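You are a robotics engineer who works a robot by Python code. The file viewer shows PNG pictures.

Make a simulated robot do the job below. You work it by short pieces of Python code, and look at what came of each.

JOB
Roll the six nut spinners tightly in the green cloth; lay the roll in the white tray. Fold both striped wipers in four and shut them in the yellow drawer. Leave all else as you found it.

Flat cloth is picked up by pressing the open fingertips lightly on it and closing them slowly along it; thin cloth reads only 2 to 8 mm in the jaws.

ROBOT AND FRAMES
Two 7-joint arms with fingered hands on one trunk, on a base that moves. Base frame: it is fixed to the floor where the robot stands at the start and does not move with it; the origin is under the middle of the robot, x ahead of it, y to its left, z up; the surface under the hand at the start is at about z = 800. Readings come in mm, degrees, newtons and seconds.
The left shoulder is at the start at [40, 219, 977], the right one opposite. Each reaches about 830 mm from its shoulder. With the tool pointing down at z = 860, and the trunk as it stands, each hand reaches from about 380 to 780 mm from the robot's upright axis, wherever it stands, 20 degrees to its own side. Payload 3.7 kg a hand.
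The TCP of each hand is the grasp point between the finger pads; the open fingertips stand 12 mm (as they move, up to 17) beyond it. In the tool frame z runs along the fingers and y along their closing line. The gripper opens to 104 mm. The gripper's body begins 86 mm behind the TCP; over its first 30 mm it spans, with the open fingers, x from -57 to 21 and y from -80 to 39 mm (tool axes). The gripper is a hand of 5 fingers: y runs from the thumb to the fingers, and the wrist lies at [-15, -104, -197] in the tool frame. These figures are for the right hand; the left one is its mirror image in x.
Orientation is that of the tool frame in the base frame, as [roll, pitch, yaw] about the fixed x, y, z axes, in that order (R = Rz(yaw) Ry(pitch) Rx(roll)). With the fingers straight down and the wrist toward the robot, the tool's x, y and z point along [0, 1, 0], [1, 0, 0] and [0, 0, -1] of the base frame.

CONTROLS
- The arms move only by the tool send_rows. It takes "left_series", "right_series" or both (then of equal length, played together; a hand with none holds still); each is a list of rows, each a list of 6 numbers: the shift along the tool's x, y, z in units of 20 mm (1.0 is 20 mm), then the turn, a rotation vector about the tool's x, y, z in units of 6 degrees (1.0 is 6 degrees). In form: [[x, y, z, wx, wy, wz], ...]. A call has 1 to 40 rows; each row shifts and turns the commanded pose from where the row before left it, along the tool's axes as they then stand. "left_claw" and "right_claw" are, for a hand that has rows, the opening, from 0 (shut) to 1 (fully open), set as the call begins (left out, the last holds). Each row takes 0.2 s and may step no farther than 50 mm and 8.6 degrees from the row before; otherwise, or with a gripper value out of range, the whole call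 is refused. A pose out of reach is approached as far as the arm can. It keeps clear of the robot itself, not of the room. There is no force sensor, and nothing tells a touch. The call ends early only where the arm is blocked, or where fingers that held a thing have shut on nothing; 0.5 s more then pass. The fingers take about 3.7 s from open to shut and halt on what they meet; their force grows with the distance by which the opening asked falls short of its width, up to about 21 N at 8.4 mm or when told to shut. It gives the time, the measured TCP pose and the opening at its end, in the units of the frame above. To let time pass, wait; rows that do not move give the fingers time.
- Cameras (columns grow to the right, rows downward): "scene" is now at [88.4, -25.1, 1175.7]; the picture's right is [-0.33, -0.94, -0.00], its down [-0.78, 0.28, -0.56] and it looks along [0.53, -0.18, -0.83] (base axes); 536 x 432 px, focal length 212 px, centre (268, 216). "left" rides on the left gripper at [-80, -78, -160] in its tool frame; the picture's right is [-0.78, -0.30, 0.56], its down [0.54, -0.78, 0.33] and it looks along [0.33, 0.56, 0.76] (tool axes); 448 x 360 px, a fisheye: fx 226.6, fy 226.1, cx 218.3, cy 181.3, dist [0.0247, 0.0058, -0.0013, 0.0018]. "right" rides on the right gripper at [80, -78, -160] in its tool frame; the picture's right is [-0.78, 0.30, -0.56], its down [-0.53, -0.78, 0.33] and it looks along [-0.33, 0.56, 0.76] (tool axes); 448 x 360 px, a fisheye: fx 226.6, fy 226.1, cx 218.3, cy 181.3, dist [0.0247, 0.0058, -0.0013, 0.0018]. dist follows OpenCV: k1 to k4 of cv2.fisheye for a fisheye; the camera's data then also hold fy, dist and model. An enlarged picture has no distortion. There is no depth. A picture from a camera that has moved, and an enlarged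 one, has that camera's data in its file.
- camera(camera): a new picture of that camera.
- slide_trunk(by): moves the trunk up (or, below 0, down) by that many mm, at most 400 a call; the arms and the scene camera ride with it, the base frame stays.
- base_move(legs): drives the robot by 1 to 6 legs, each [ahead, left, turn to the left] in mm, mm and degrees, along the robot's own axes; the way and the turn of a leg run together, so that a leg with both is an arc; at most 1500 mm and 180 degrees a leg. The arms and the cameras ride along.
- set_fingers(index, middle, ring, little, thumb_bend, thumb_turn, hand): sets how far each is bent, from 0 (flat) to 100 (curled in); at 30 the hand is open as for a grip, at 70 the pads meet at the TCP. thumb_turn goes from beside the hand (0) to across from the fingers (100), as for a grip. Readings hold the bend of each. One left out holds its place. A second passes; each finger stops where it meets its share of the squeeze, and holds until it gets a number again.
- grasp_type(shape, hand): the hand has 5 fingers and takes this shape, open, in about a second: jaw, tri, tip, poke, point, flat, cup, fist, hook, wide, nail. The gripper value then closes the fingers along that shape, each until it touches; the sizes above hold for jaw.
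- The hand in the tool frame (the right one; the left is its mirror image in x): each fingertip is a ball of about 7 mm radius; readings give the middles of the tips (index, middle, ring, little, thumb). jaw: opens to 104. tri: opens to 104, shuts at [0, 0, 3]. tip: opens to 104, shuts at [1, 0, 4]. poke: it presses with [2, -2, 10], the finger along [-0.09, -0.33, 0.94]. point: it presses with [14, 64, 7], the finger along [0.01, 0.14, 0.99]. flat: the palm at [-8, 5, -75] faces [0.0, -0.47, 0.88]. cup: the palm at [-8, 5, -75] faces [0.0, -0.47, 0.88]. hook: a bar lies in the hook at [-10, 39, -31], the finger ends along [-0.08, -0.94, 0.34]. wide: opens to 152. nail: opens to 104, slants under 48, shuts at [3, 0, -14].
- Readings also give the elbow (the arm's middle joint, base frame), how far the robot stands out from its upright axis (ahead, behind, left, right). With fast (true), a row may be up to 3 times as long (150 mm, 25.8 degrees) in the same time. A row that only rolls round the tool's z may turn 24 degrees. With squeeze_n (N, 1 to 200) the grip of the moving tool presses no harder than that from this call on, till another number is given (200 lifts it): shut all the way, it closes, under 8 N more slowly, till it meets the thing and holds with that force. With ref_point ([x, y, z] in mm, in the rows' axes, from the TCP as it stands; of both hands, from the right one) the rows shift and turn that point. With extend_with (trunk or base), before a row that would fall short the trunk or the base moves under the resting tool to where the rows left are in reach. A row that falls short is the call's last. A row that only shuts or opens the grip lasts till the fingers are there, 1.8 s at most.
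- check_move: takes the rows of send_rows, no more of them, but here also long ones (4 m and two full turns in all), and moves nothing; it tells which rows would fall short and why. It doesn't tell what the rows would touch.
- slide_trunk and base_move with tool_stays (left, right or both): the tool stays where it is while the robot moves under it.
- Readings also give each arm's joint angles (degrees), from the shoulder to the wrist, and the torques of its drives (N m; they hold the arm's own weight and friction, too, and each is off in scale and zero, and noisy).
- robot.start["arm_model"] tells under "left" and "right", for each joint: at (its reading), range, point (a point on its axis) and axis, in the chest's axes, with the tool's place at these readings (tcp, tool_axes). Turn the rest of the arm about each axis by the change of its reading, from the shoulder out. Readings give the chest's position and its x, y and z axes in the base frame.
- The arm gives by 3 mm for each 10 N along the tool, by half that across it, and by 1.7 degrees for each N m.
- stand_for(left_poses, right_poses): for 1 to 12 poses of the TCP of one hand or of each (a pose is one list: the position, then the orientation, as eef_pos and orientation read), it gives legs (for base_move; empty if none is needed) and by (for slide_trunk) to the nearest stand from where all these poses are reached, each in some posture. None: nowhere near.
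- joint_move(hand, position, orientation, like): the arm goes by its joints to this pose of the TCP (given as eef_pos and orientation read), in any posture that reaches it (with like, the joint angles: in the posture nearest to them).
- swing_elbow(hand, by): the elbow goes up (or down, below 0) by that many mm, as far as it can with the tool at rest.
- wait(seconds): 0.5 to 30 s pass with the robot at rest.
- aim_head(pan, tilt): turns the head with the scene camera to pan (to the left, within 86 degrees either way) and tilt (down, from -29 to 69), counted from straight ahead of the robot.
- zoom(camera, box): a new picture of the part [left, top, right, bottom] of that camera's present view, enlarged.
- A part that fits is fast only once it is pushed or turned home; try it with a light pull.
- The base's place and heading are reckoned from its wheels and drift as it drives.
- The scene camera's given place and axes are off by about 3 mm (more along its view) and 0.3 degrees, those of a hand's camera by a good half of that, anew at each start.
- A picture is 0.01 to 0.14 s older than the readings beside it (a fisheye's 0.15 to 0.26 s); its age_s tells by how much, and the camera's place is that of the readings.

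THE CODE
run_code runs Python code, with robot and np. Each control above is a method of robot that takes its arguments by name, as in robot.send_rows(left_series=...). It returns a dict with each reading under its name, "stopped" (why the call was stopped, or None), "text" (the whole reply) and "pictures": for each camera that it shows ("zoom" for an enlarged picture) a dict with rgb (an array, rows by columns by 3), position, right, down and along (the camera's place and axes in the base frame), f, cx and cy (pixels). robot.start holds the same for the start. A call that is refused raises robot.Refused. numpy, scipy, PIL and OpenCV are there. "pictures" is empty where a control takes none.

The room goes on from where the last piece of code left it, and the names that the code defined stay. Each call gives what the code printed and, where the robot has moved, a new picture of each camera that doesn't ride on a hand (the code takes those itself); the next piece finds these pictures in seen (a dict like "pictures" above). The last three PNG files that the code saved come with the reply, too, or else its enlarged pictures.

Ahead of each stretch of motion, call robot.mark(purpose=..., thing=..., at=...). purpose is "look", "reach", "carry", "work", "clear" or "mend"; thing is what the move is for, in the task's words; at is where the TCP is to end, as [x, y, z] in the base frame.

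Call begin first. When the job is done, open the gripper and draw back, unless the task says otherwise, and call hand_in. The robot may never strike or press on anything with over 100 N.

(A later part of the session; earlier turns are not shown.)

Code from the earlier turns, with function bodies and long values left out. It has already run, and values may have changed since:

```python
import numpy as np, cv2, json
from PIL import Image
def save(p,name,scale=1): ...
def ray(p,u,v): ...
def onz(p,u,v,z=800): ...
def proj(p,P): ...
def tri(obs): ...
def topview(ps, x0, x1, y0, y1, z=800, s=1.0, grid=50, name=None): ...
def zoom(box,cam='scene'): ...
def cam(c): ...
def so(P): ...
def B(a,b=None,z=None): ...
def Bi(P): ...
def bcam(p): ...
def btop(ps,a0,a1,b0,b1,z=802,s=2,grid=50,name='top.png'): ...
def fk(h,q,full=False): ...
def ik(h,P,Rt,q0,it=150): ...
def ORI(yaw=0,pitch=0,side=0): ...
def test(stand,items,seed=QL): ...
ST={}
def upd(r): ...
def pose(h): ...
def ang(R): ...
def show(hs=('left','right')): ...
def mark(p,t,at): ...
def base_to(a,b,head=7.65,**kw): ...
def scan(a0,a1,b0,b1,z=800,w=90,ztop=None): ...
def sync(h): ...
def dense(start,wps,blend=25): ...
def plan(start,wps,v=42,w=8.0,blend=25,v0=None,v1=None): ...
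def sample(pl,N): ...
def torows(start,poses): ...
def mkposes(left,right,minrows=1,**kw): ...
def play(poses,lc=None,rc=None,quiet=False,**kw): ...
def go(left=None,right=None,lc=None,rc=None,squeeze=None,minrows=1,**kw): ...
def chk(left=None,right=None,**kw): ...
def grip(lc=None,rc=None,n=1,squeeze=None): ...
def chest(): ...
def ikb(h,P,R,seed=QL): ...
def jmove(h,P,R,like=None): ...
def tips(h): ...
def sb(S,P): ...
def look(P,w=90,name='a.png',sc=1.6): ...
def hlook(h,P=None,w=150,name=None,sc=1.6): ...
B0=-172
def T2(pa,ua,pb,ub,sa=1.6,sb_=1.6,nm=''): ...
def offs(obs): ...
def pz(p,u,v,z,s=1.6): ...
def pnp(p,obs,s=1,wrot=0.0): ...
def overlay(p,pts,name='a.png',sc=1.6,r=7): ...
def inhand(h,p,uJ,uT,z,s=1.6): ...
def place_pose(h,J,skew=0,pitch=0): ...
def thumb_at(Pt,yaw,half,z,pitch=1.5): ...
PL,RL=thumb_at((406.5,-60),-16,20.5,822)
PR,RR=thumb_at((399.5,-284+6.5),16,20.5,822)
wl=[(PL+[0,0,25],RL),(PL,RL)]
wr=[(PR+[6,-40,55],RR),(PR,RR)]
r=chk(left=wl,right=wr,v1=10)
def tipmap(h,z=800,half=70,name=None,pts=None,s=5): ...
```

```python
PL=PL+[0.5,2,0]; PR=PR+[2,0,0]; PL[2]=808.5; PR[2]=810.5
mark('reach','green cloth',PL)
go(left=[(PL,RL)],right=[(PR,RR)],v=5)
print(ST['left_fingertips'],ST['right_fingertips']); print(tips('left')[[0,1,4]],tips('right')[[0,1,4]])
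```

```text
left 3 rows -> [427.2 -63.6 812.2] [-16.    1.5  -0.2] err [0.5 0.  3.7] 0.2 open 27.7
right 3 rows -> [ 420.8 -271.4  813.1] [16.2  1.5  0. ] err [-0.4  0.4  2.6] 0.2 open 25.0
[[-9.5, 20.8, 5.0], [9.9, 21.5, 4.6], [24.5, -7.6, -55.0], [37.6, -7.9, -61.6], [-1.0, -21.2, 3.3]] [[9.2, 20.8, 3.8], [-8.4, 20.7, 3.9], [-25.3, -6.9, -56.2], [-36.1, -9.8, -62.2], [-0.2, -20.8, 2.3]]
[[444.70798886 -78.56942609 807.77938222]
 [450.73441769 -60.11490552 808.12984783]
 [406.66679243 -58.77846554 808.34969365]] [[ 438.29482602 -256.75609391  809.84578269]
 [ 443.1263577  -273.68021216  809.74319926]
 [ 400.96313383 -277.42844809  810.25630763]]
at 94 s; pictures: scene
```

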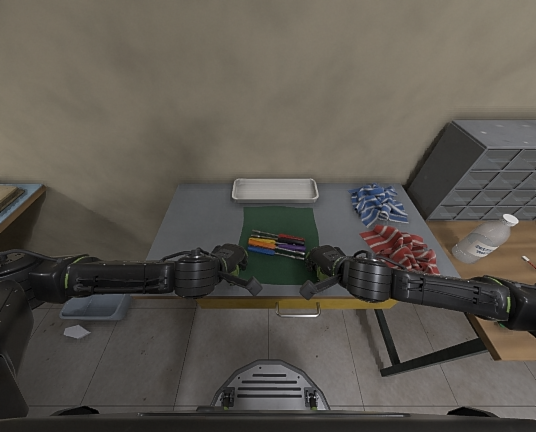

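```python
mark('work','green cloth',PL)
PL[2]+=1; PR[2]+=1
go(left=[(PL,RL)],right=[(PR,RR)],lc=0,rc=0,squeeze=7,minrows=10)
print(ST['left_fingertips'],ST['right_fingertips'])
zl=hlook('left',w=160); zr=hlook('right',w=160)
```

```text
left 10 rows -> [427.1 -63.4 812.7] [-16.1   1.6  -0.2] err [0.4 0.2 3.2] 0.3 open 0.0
right 10 rows -> [ 420.7 -271.4  813. ] [16.2  1.6  0. ] err [-0.5  0.4  1.5] 0.3 open 0.0
[[-9.0, 0.0, 2.7], [8.4, 0.4, 4.1], [24.4, -4.3, -66.0], [36.5, -4.4, -69.5], [0.1, -5.5, 3.6]] [[8.2, -0.4, 3.5], [-7.4, 0.2, 3.8], [-24.7, -4.5, -66.7], [-36.5, -4.5, -70.3], [0.4, -6.0, 4.4]]
at 98 s; pictures: scene, l.png, r.png
```

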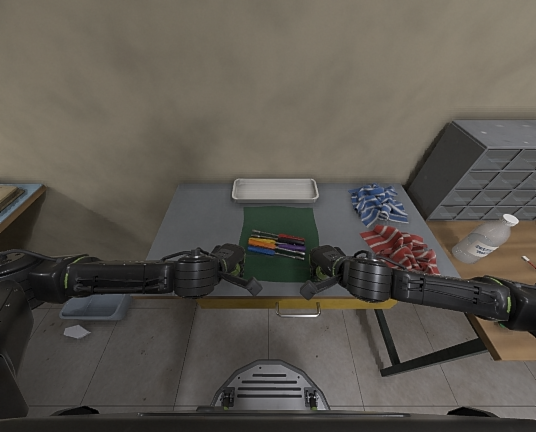

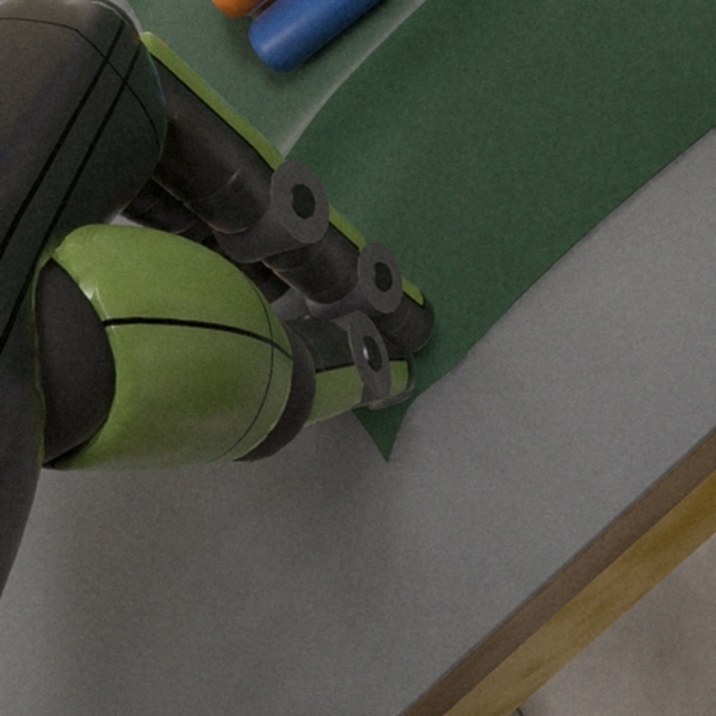

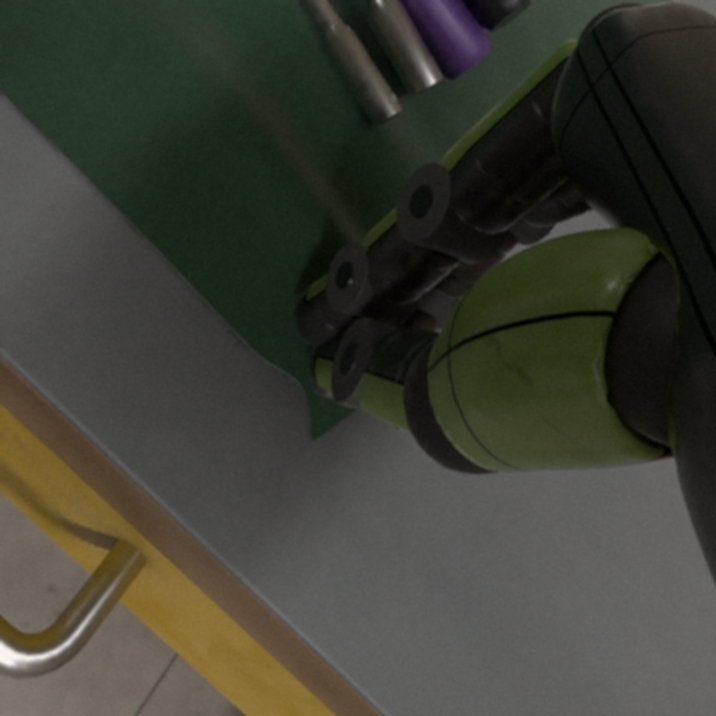

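```python
zl=hlook('left',w=70); zr=hlook('right',w=70); zs=look((470,B0,813),100)
```

```text
at 98 s; pictures: l.png, r.png, a.png
```

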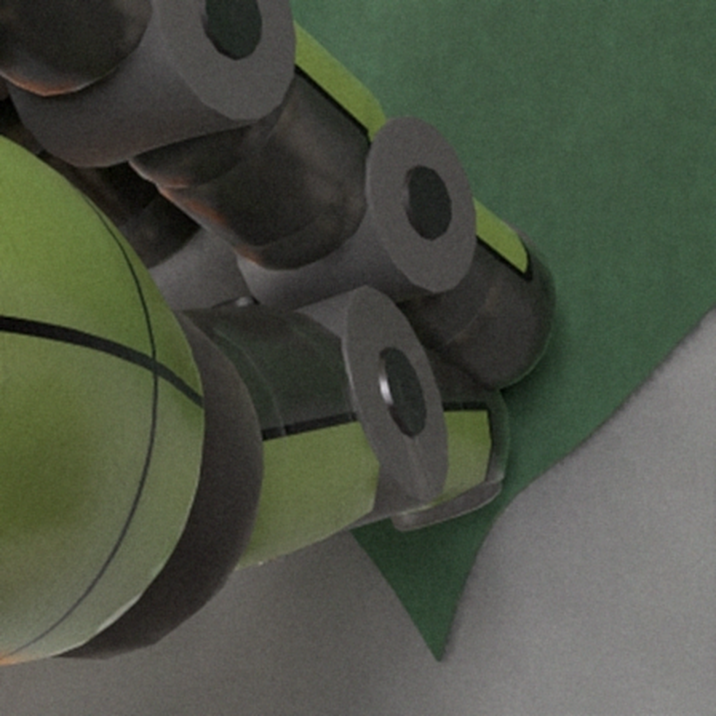

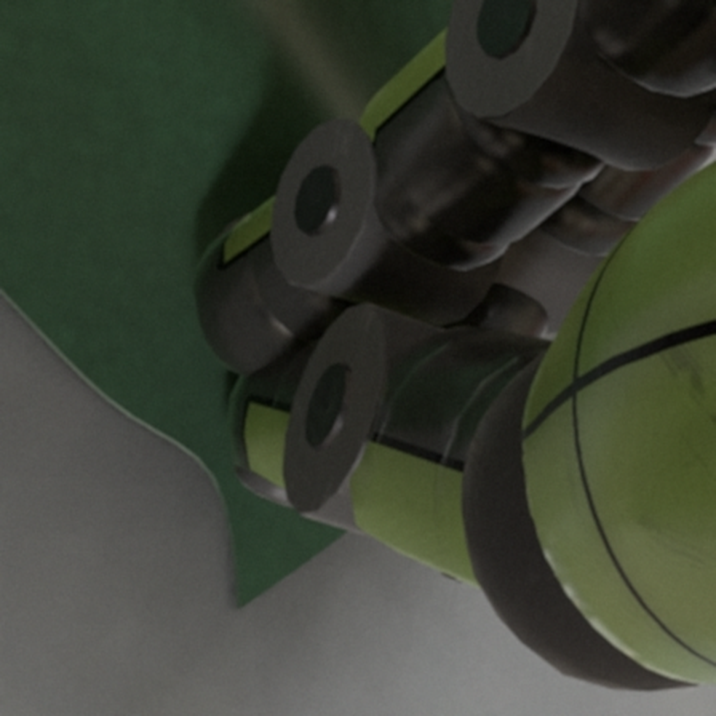

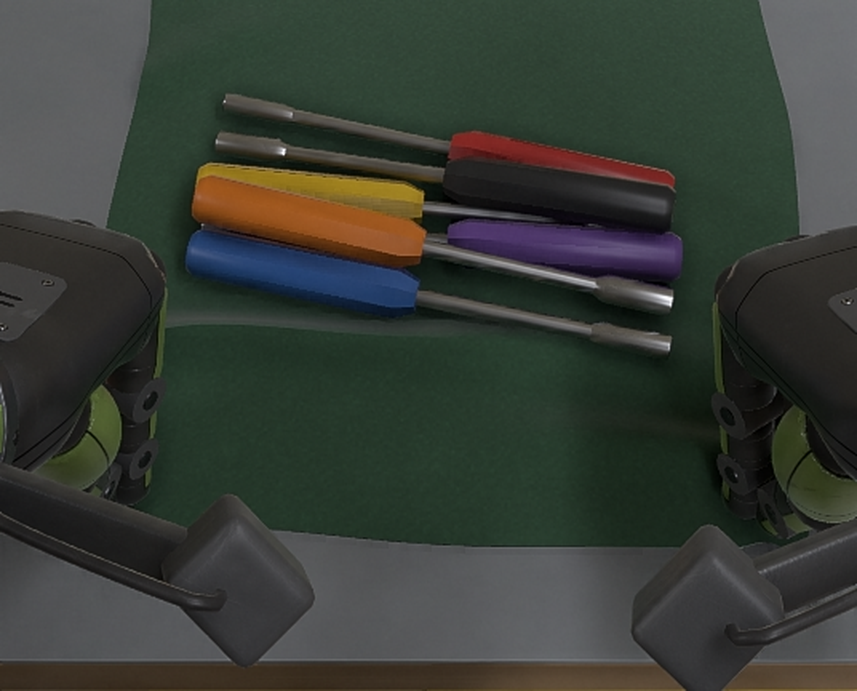

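```python
mark('mend','green cloth',PL)
go(left=[(PL+[3,-1,0],RL)],right=[(PR+[3,1,0],RR)],lc=36,rc=38,minrows=7)
print(ST['left_fingertips'],ST['right_fingertips'])
RL=ORI(-16,-0.7); RR=ORI(16,-0.7); PL=PL+[3,-1,-1]; PR=PR+[3,1,-1.3]
go(left=[(PL,RL)],right=[(PR,RR)],minrows=2)
print(ST['left_fingertips'],ST['right_fingertips']); print(tips('left')[[0,1,4]],tips('right')[[0,1,4]])
zl=hlook('left',w=160); zr=hlook('right',w=160)
```

```text
left 7 rows -> [430.7 -64.5 812.5] [-16.    1.4  -0.2] err [1.  0.1 3. ] 0.2 open 36.3
right 7 rows -> [ 423.7 -271.2  812.4] [16.2  1.3  0. ] err [-0.5 -0.4  0.9] 0.3 open 39.8
[[-8.2, 24.1, 4.4], [8.7, 25.4, 4.0], [25.3, -7.1, -55.9], [36.8, -8.2, -62.8], [-0.3, -26.9, 2.8]] [[9.1, 26.6, 3.6], [-8.9, 26.4, 4.5], [-25.1, -7.7, -56.2], [-36.8, -9.0, -61.9], [0.1, -25.7, 1.8]]
left 2 rows -> [431.2 -64.7 812.2] [-16.2  -0.5  -0.1] err [ 1.5 -0.   3.7] 0.3 open 36.3
right 2 rows -> [ 424.1 -271.1  812.1] [16.  -0.9 -0.1] err [-0.1 -0.2  1.9] 0.2 open 37.1
[[-8.2, 24.1, 4.4], [8.7, 25.4, 4.0], [25.3, -7.1, -55.9], [36.8, -8.2, -62.8], [-0.2, -28.2, 2.1]] [[9.1, 25.9, 4.1], [-8.9, 26.4, 4.5], [-25.1, -7.7, -56.2], [-36.8, -9.0, -61.9], [0.3, -26.3, 2.7]]
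[[452.05566139 -79.25794177 807.60417675]
 [458.0086315  -63.38679931 807.96332038]
 [404.0673379  -57.02777395 810.34652015]] [[ 446.40130045 -255.18818506  807.57781066]
 [ 451.85247273 -272.35073304  807.20142288]
 [ 398.69525195 -278.06562467  809.81291542]]
at 101 s; pictures: scene, l.png, r.png
```

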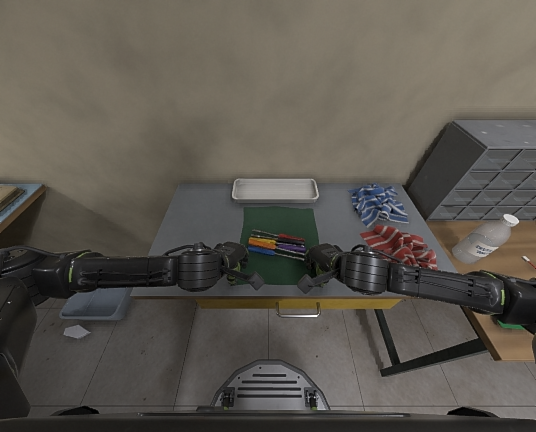

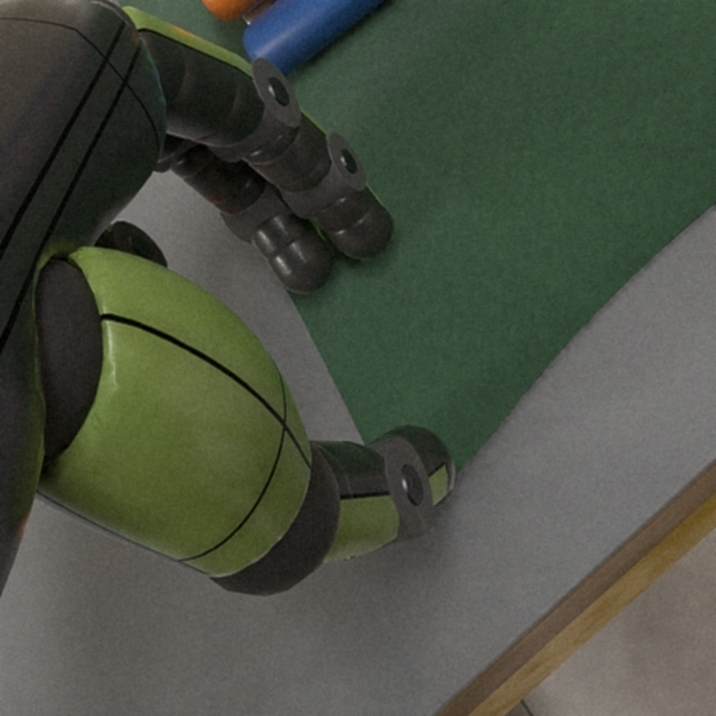

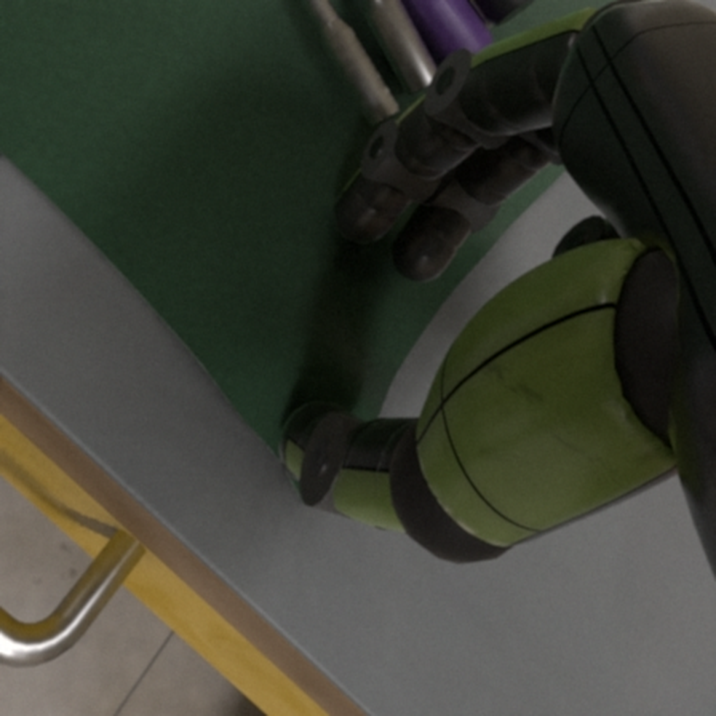

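```python
mark('work','green cloth',PL)
RL=ORI(-16,0); RR=ORI(16,0); PR[2]-=0.7
go(left=[(PL,RL)],right=[(PR,RR)],lc=20,rc=20,minrows=5)
print(ST['left_fingertips'],ST['right_fingertips'])
zl=hlook('left',w=120); zr=hlook('right',w=120)
```

```text
left 5 rows -> [431.2 -64.6 810.9] [-16.2   0.   -0.4] err [1.5 0.1 2.4] 0.4 open 21.4
right 5 rows -> [ 424.7 -270.4  811.5] [16.1  0.1 -0.1] err [0.5 0.4 2. ] 0.2 open 18.3
[[-9.5, 15.7, 1.8], [9.5, 15.3, 1.4], [25.4, -6.6, -62.8], [35.8, -6.5, -67.5], [-1.5, -9.5, 0.2]] [[9.0, 15.8, 3.7], [-9.5, 15.7, 3.0], [-24.5, -7.1, -62.1], [-37.0, -6.3, -67.1], [0.9, -9.9, 1.2]]
at 103 s; pictures: scene, l.png, r.png
```

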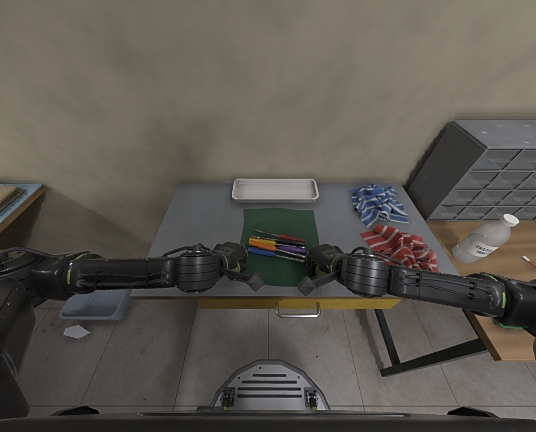

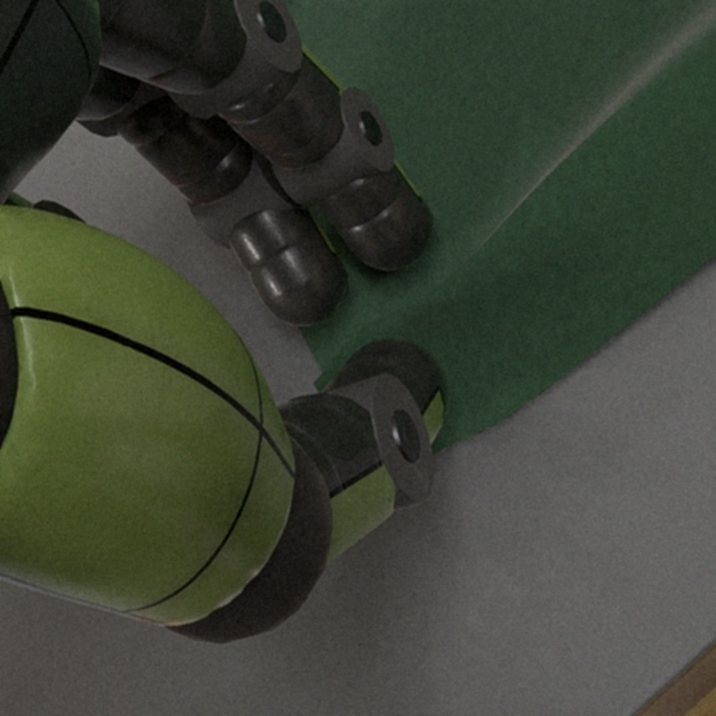

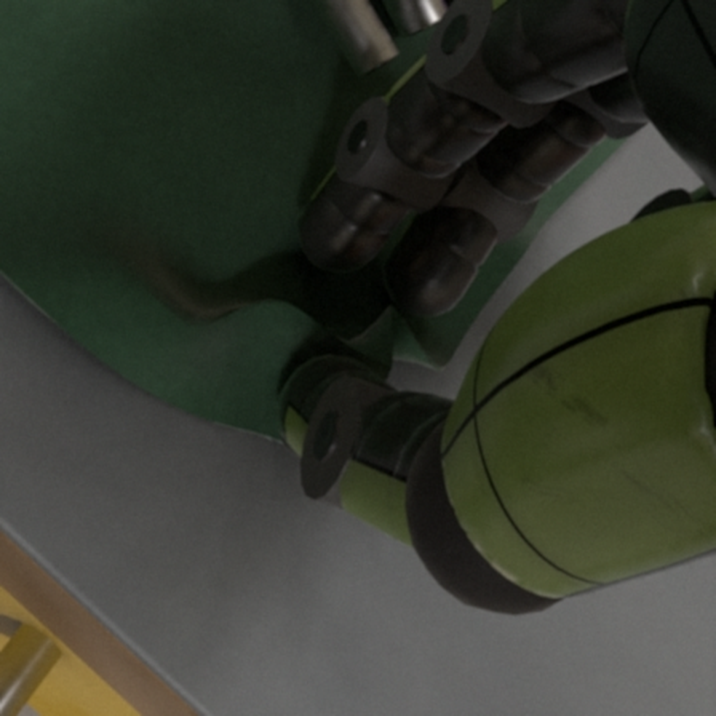

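```python
grip(lc=0,rc=0,squeeze=20)
print(ST['left_fingertips'],ST['right_fingertips'])
zl=hlook('left',w=120); zr=hlook('right',w=120); zs=look((470,B0,813),100)
```

```text
left 1 rows -> [430.6 -64.9 811.1] [-16.2  -0.1  -0.4] err [ 0.9 -0.2  2.6] 0.4 open 9.0
right 1 rows -> [ 424.2 -270.7  811.1] [16.1  0.1 -0.1] err [0.  0.2 1.6] 0.2 open 10.1
[[-7.5, 9.5, 3.2], [9.2, 6.0, 0.4], [25.4, -5.7, -64.8], [37.0, -6.1, -69.0], [-1.2, -1.0, -1.1]] [[7.9, 10.1, 3.8], [-9.6, 8.8, 2.8], [-25.3, -7.6, -63.4], [-36.2, -7.4, -67.8], [1.6, -2.3, -0.7]]
at 105 s; pictures: scene, l.png, r.png, a.png
```

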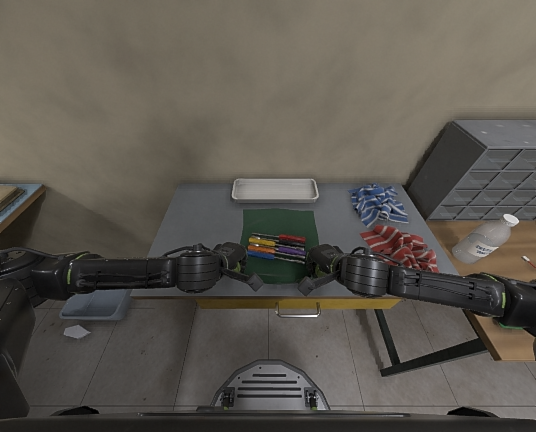

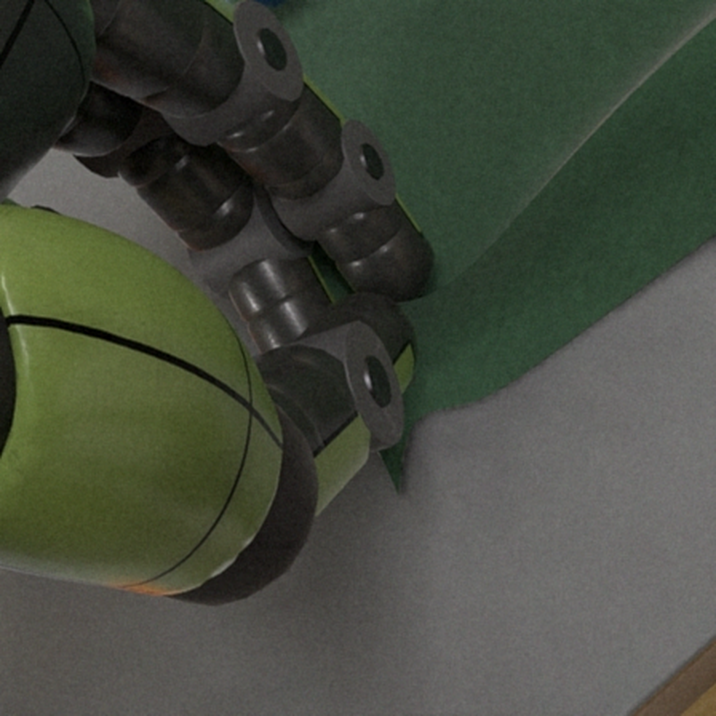

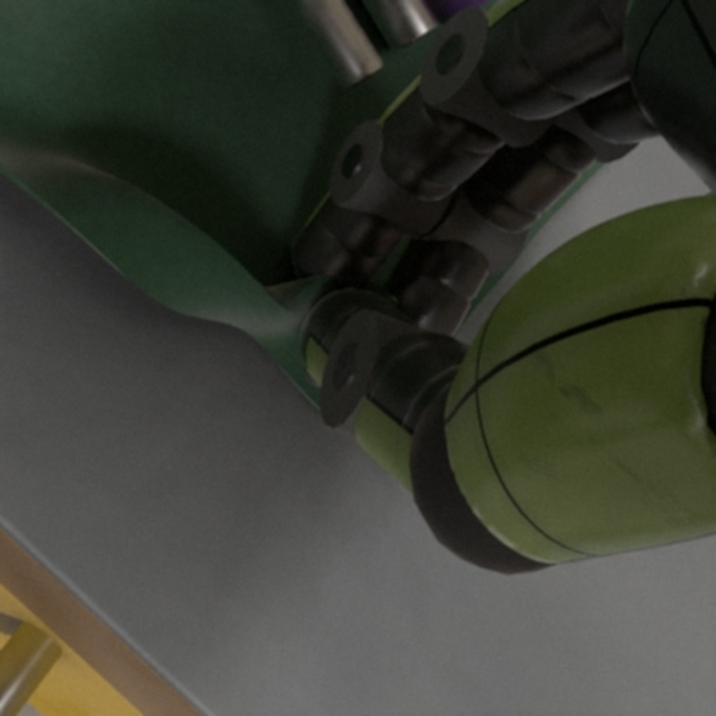

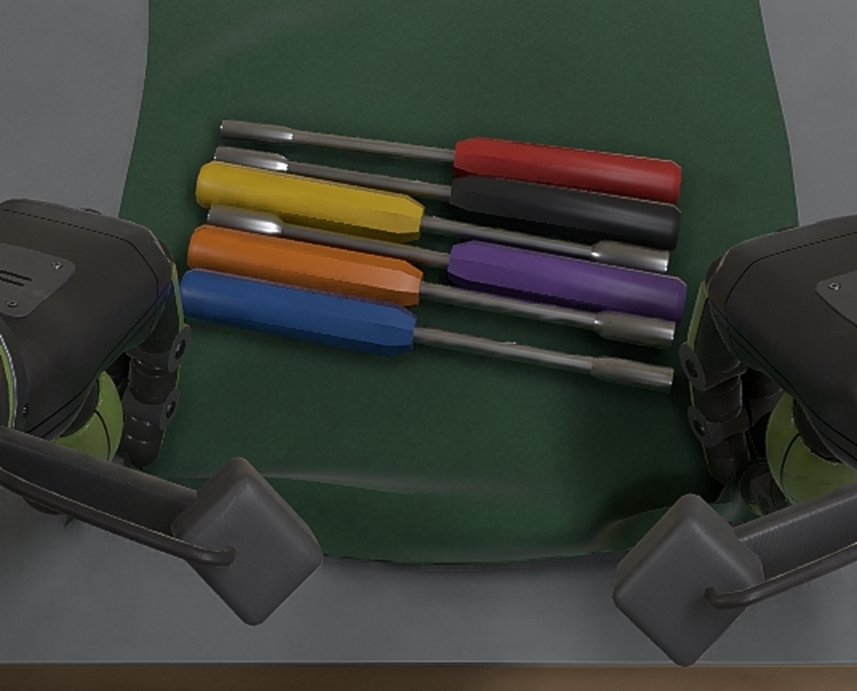

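```python
mark('work','green cloth',(455,-64,850))
go(left=[((436,-64,826),RL),((456,-64,850),RL)],right=[((431,-271,826),RR),((452,-271,850),RR)],v=7,blend=10)
print(ST['left_fingertips'],ST['right_fingertips'])
zl=hlook('left',w=260); zr=hlook('right',w=260); zs=look((490,B0,813),100)
```

```text
left 8 rows -> [457.6 -64.  851.4] [-16.2  -0.2  -0.2] err [1.6 0.  1.4] 0.3 open 1.2
right 8 rows -> [ 452.2 -270.7  850.2] [16.1 -0.1 -0.2] err [0.2 0.3 0.2] 0.3 open 6.6
[[-7.6, 9.8, 3.6], [7.8, 2.0, 0.7], [26.3, -3.5, -64.6], [37.2, -5.1, -69.3], [-0.5, -1.4, 0.4]] [[9.4, 10.8, 2.8], [-9.6, 7.9, 1.8], [-24.9, -4.3, -66.8], [-36.3, -5.0, -69.7], [2.2, -3.8, -0.5]]
at 107 s; pictures: scene, l.png, r.png, a.png
```

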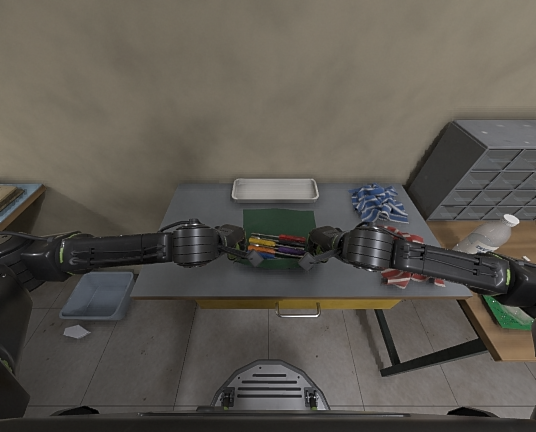

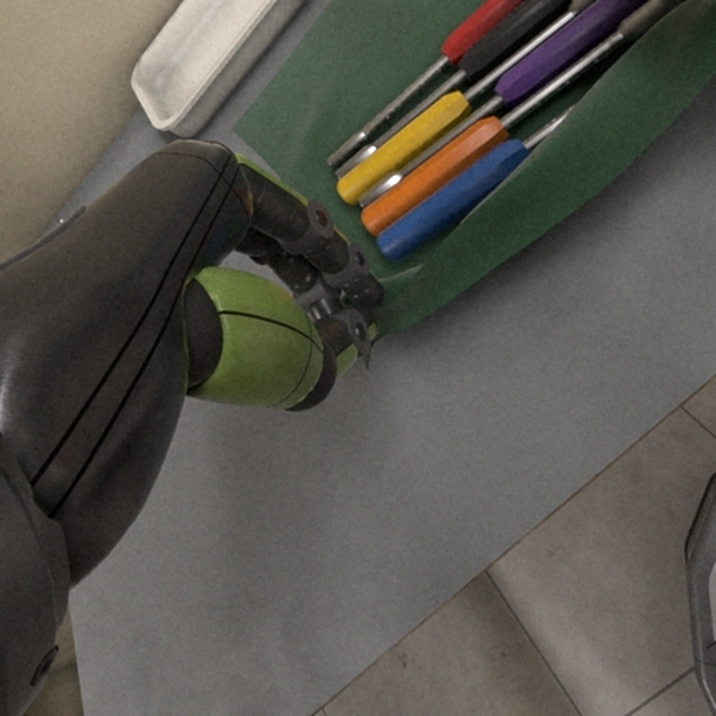

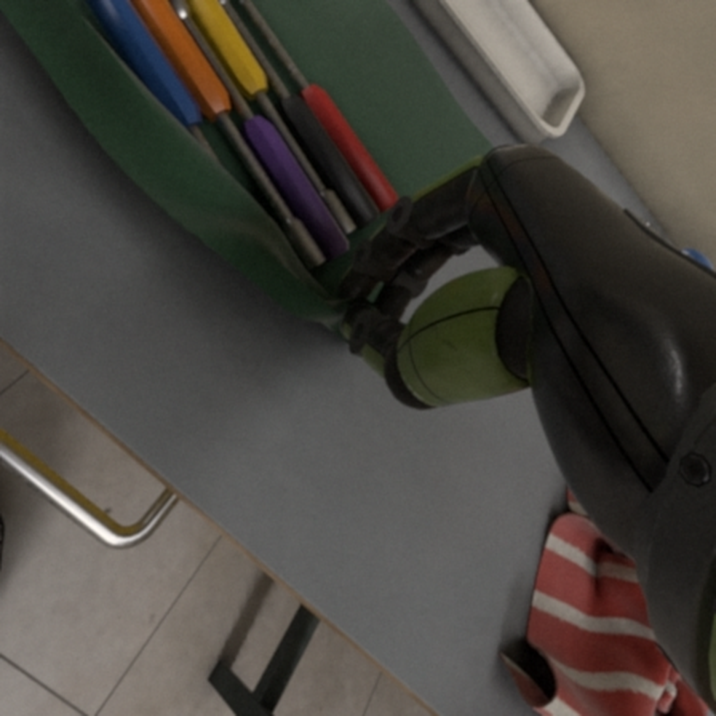

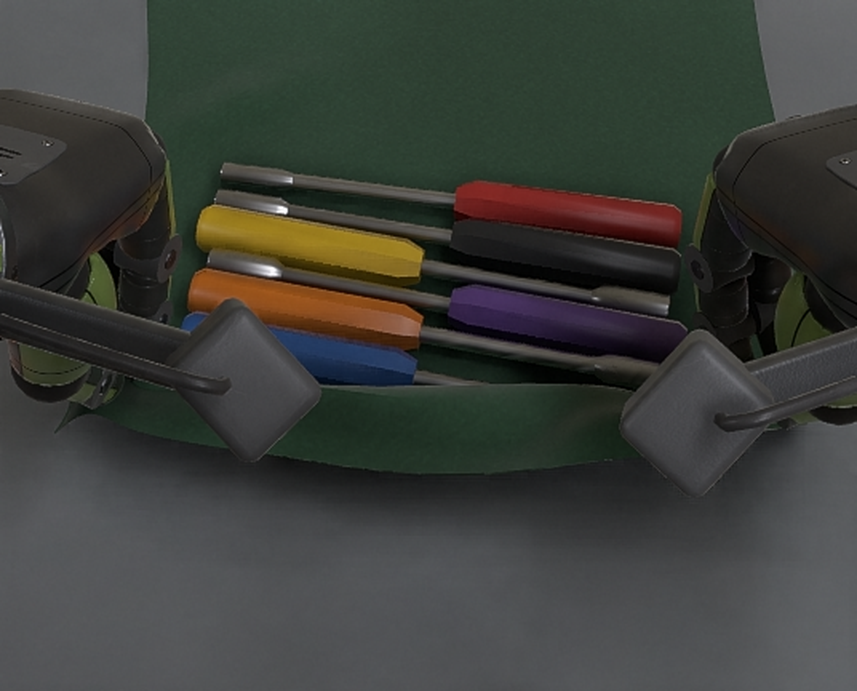

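```python
mark('work','green cloth',(492,-64,882))
go(left=[((492,-64,882),RL)],right=[((490,-271,882),RR)],v=7)
print(ST['left_fingertips'],ST['right_fingertips'])
zl=hlook('left',w=260); zr=hlook('right',w=260); zs=look((520,B0,823),100)
```

```text
left 8 rows -> [492.7 -64.7 882.1] [-16.2  -0.2  -0.1] err [ 0.7 -0.7  0.1] 0.3 open 0.0
right 8 rows -> [ 489.9 -270.7  882.2] [16.1 -0.  -0.3] err [-0.1  0.3  0.2] 0.3 open 6.6
[[-8.6, 4.7, 5.4], [9.7, 3.8, 4.6], [25.2, -8.5, -55.3], [35.8, -7.5, -61.2], [-0.4, -9.2, 1.0]] [[9.4, 10.8, 2.8], [-9.6, 7.9, 1.8], [-24.9, -4.3, -66.8], [-36.3, -5.0, -69.7], [2.2, -3.8, -0.5]]
at 109 s; pictures: scene, l.png, r.png, a.png
```

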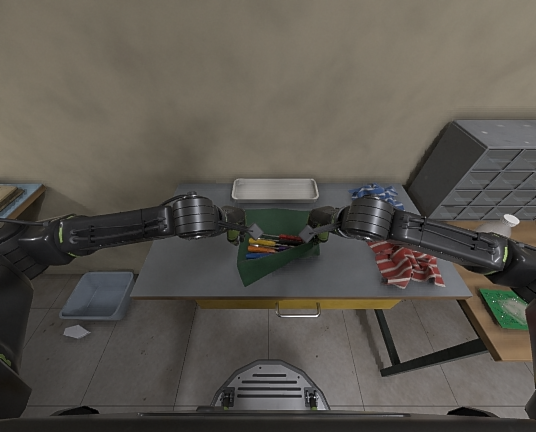

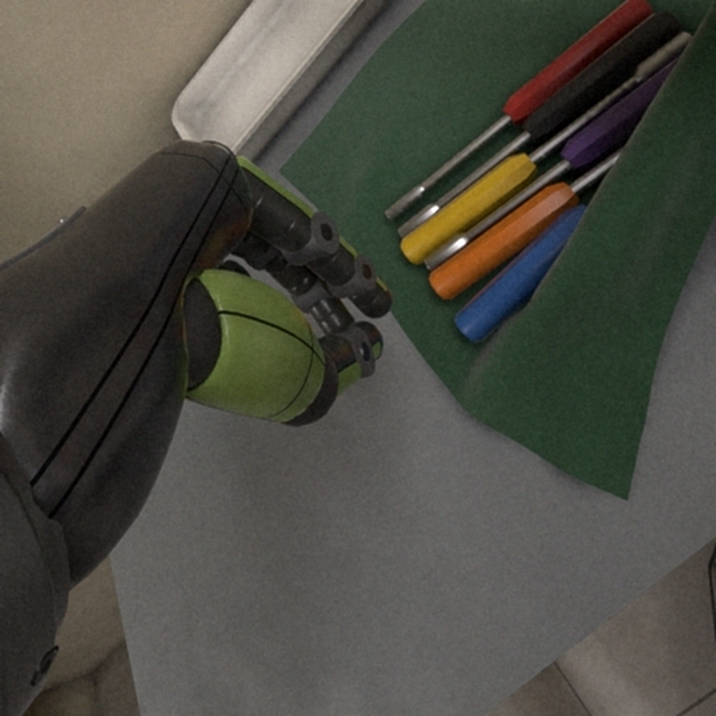

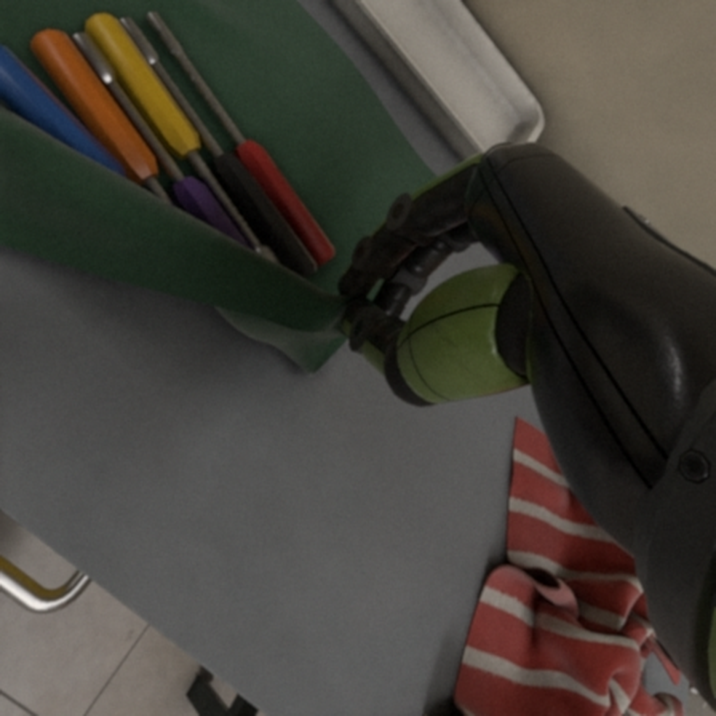

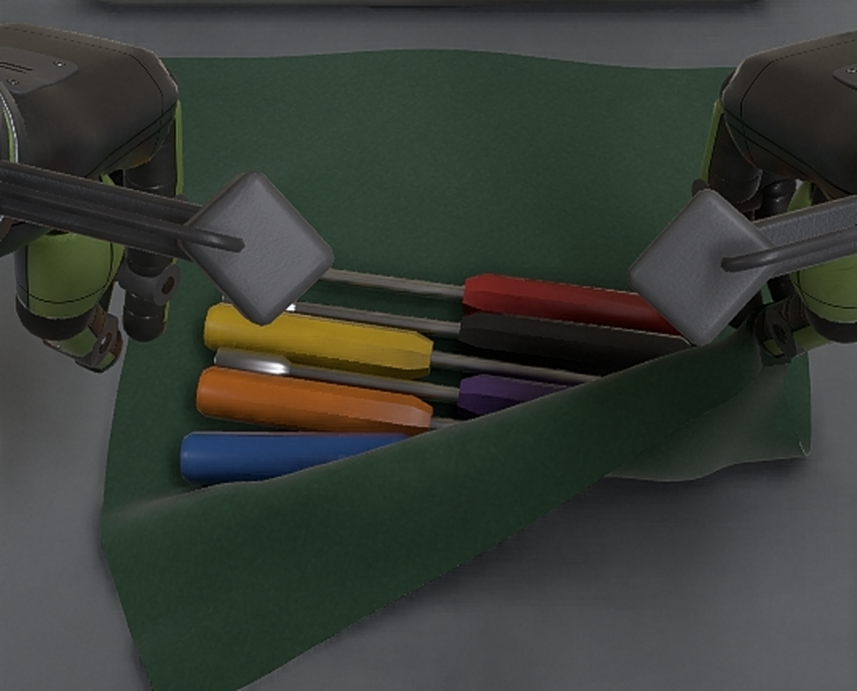

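```python
zs=look((470,B0+30,813),110,sc=2); zl=hlook('left',P=(450,-110,810),w=200,sc=2); zr=hlook('right',P=(450,-130,810),w=220,sc=2)
```

```text
at 109 s; pictures: a.png, l.png, r.png
```

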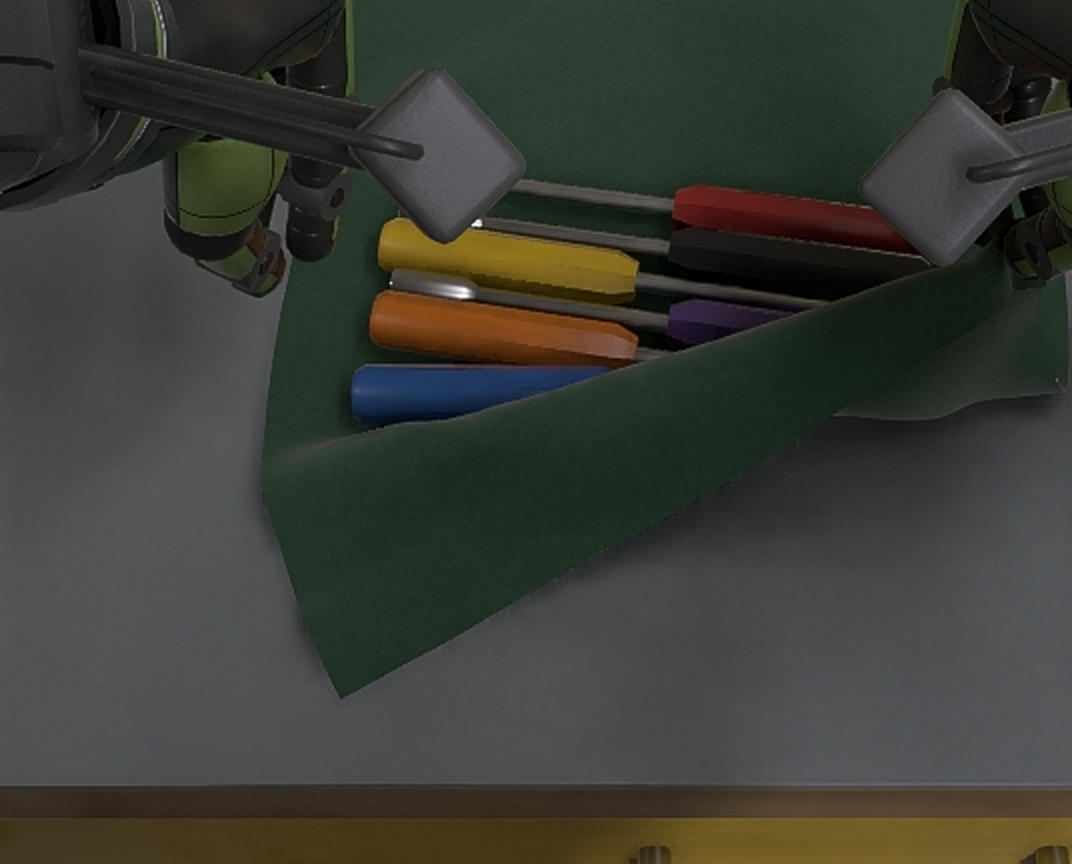

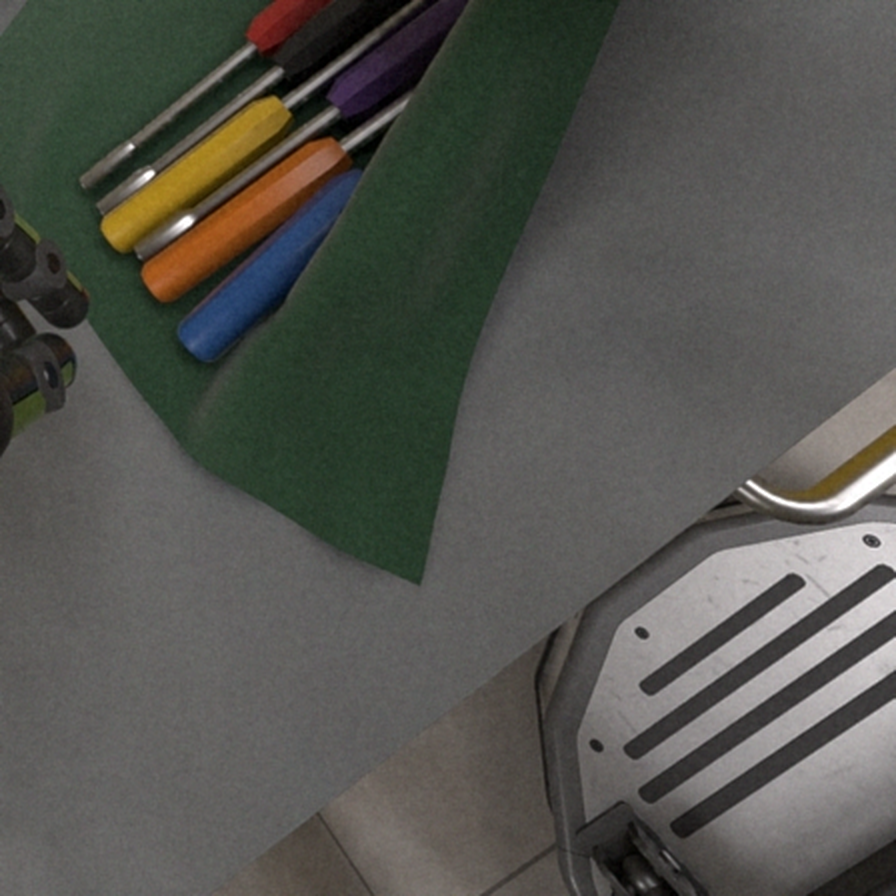

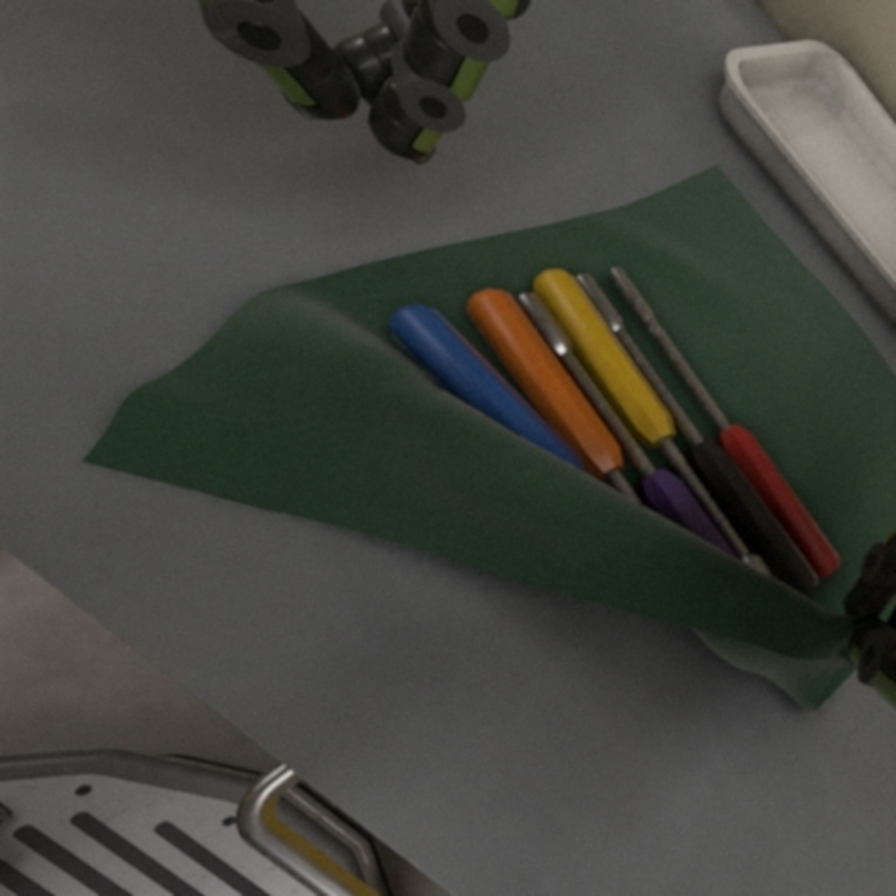

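```python
T2(zs,(342,697),zl,(420,583),2,2,'corner'); print(pz(zs,342,697,801,2),pz(zl,420,583,801,2))
T2(zs,(264,490),zl,(195,460),2,2,'side'); T2(zs,(305,627),zl,(340,548),2,2,'side2')
T2(zs,(352,392),zl,(192,345),2,2,'blue butt')
X,e=tri([(zl,420/2,583/2),(zr,87/2,459/2)]);print(Bi(X),e)
X,e=tri([(zl,195/2,460/2),(zr,258/2,295/2)]);print(Bi(X),e)
im=btop([zs],370,600,-320,-20,801,3,10,'a.png'); btop([cam('left'),zl],370,600,-320,-20,801,3,10,'l.png');
```

```text
corner [395.5 -86.1 799.9] [0.3 0.3]
[395.07109749 -85.88629031 801.        ] [395.4992086  -86.59217114 801.        ]
side [460.6 -57.4 797.7] [0.1 0.1]
side2 [413.6 -75.6 804.8] [1.2 1.2]
blue butt [485.7 -84.6 811.5] [1.4 1.4]
[396.00844846 -89.00318596 818.5549058 ] [0.38329026194940713, 0.3832902619493691]
[453.40016224 -63.76907798 823.01195421] [0.6574901752457263, 0.6574901752456762]
at 109 s; pictures: a.png, l.png
```

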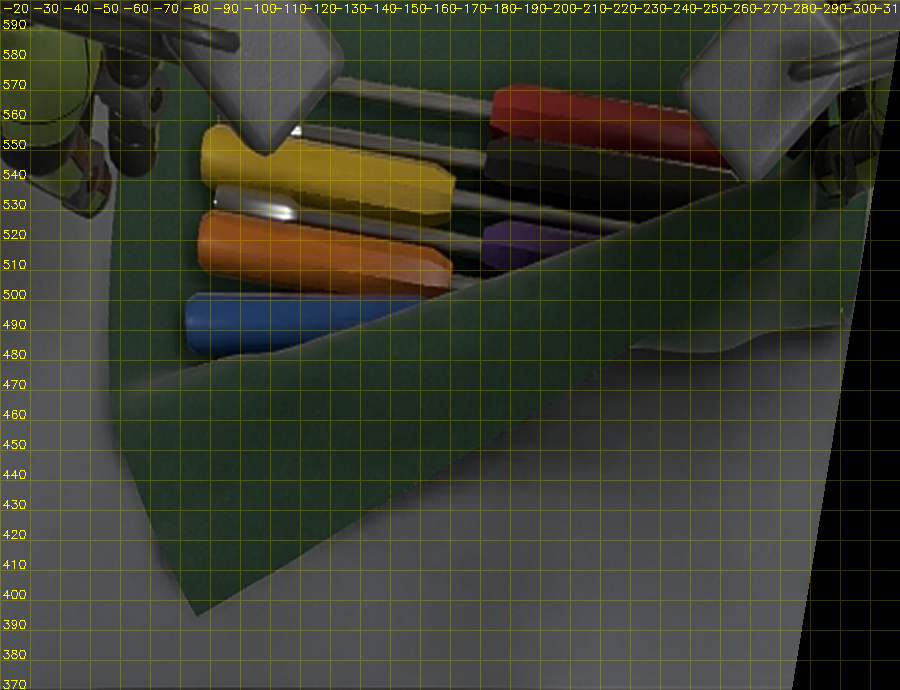

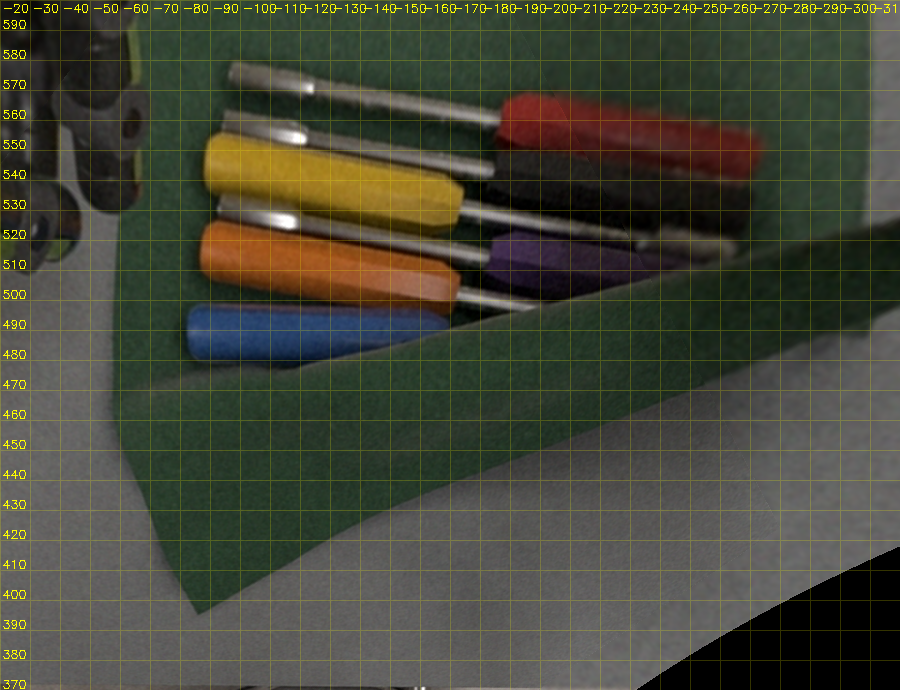

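```python
PL,RL=thumb_at((400,-88),2,26,809.3,0)
wl=[((450,-72,868),ORI(-6,0)),(PL+[0,0,25],RL),(PL,RL)]
r=chk(left=wl,v1=6)
if 'every row' in r['text']:
    mark('mend','green cloth',PL)
    go(left=wl,lc=36,v1=5); print(ST['left_fingertips']); show()
    tipmap('left',800)
```

```text
5 rows: every row is in reach
left fingertips at the last pose, as now bent (base frame): [[441.0, -38.0, 805.0], [437.0, -19.0, 805.0], [423.0, -7.0, 865.0], [421.0, 4.0, 872.0], [426.0, -31.0, 808.0]]
left 5 rows -> [426.9 -88.2 812.1] [ 1.7  0.1 -0.1] err [ 0.9 -1.1  2.8] 0.4 open 35.1
[[-9.2, 25.8, 4.2], [8.9, 25.4, 4.2], [25.2, -8.5, -55.3], [35.8, -7.5, -61.2], [0.1, -25.9, 3.1]]
left [426.9 -88.2 812.1] [ 1.7  0.1 -0.1] open 35.1 tri q [ 60.  31. -91. 128.  22. -98.  95.] elb [ 339.  217. 1005.]
right [ 489.4 -270.9  882.6] [16.1 -0.  -0.3] open 6.6 tri q [ 62.  48. -72. 127.  41. -79.  59.] elb [ 298. -588. 1044.]
t 110.9 base [  57.3 -149.5] 7.5 chest z 1146.0
at 111 s; pictures: scene, _t.png, l.png
```

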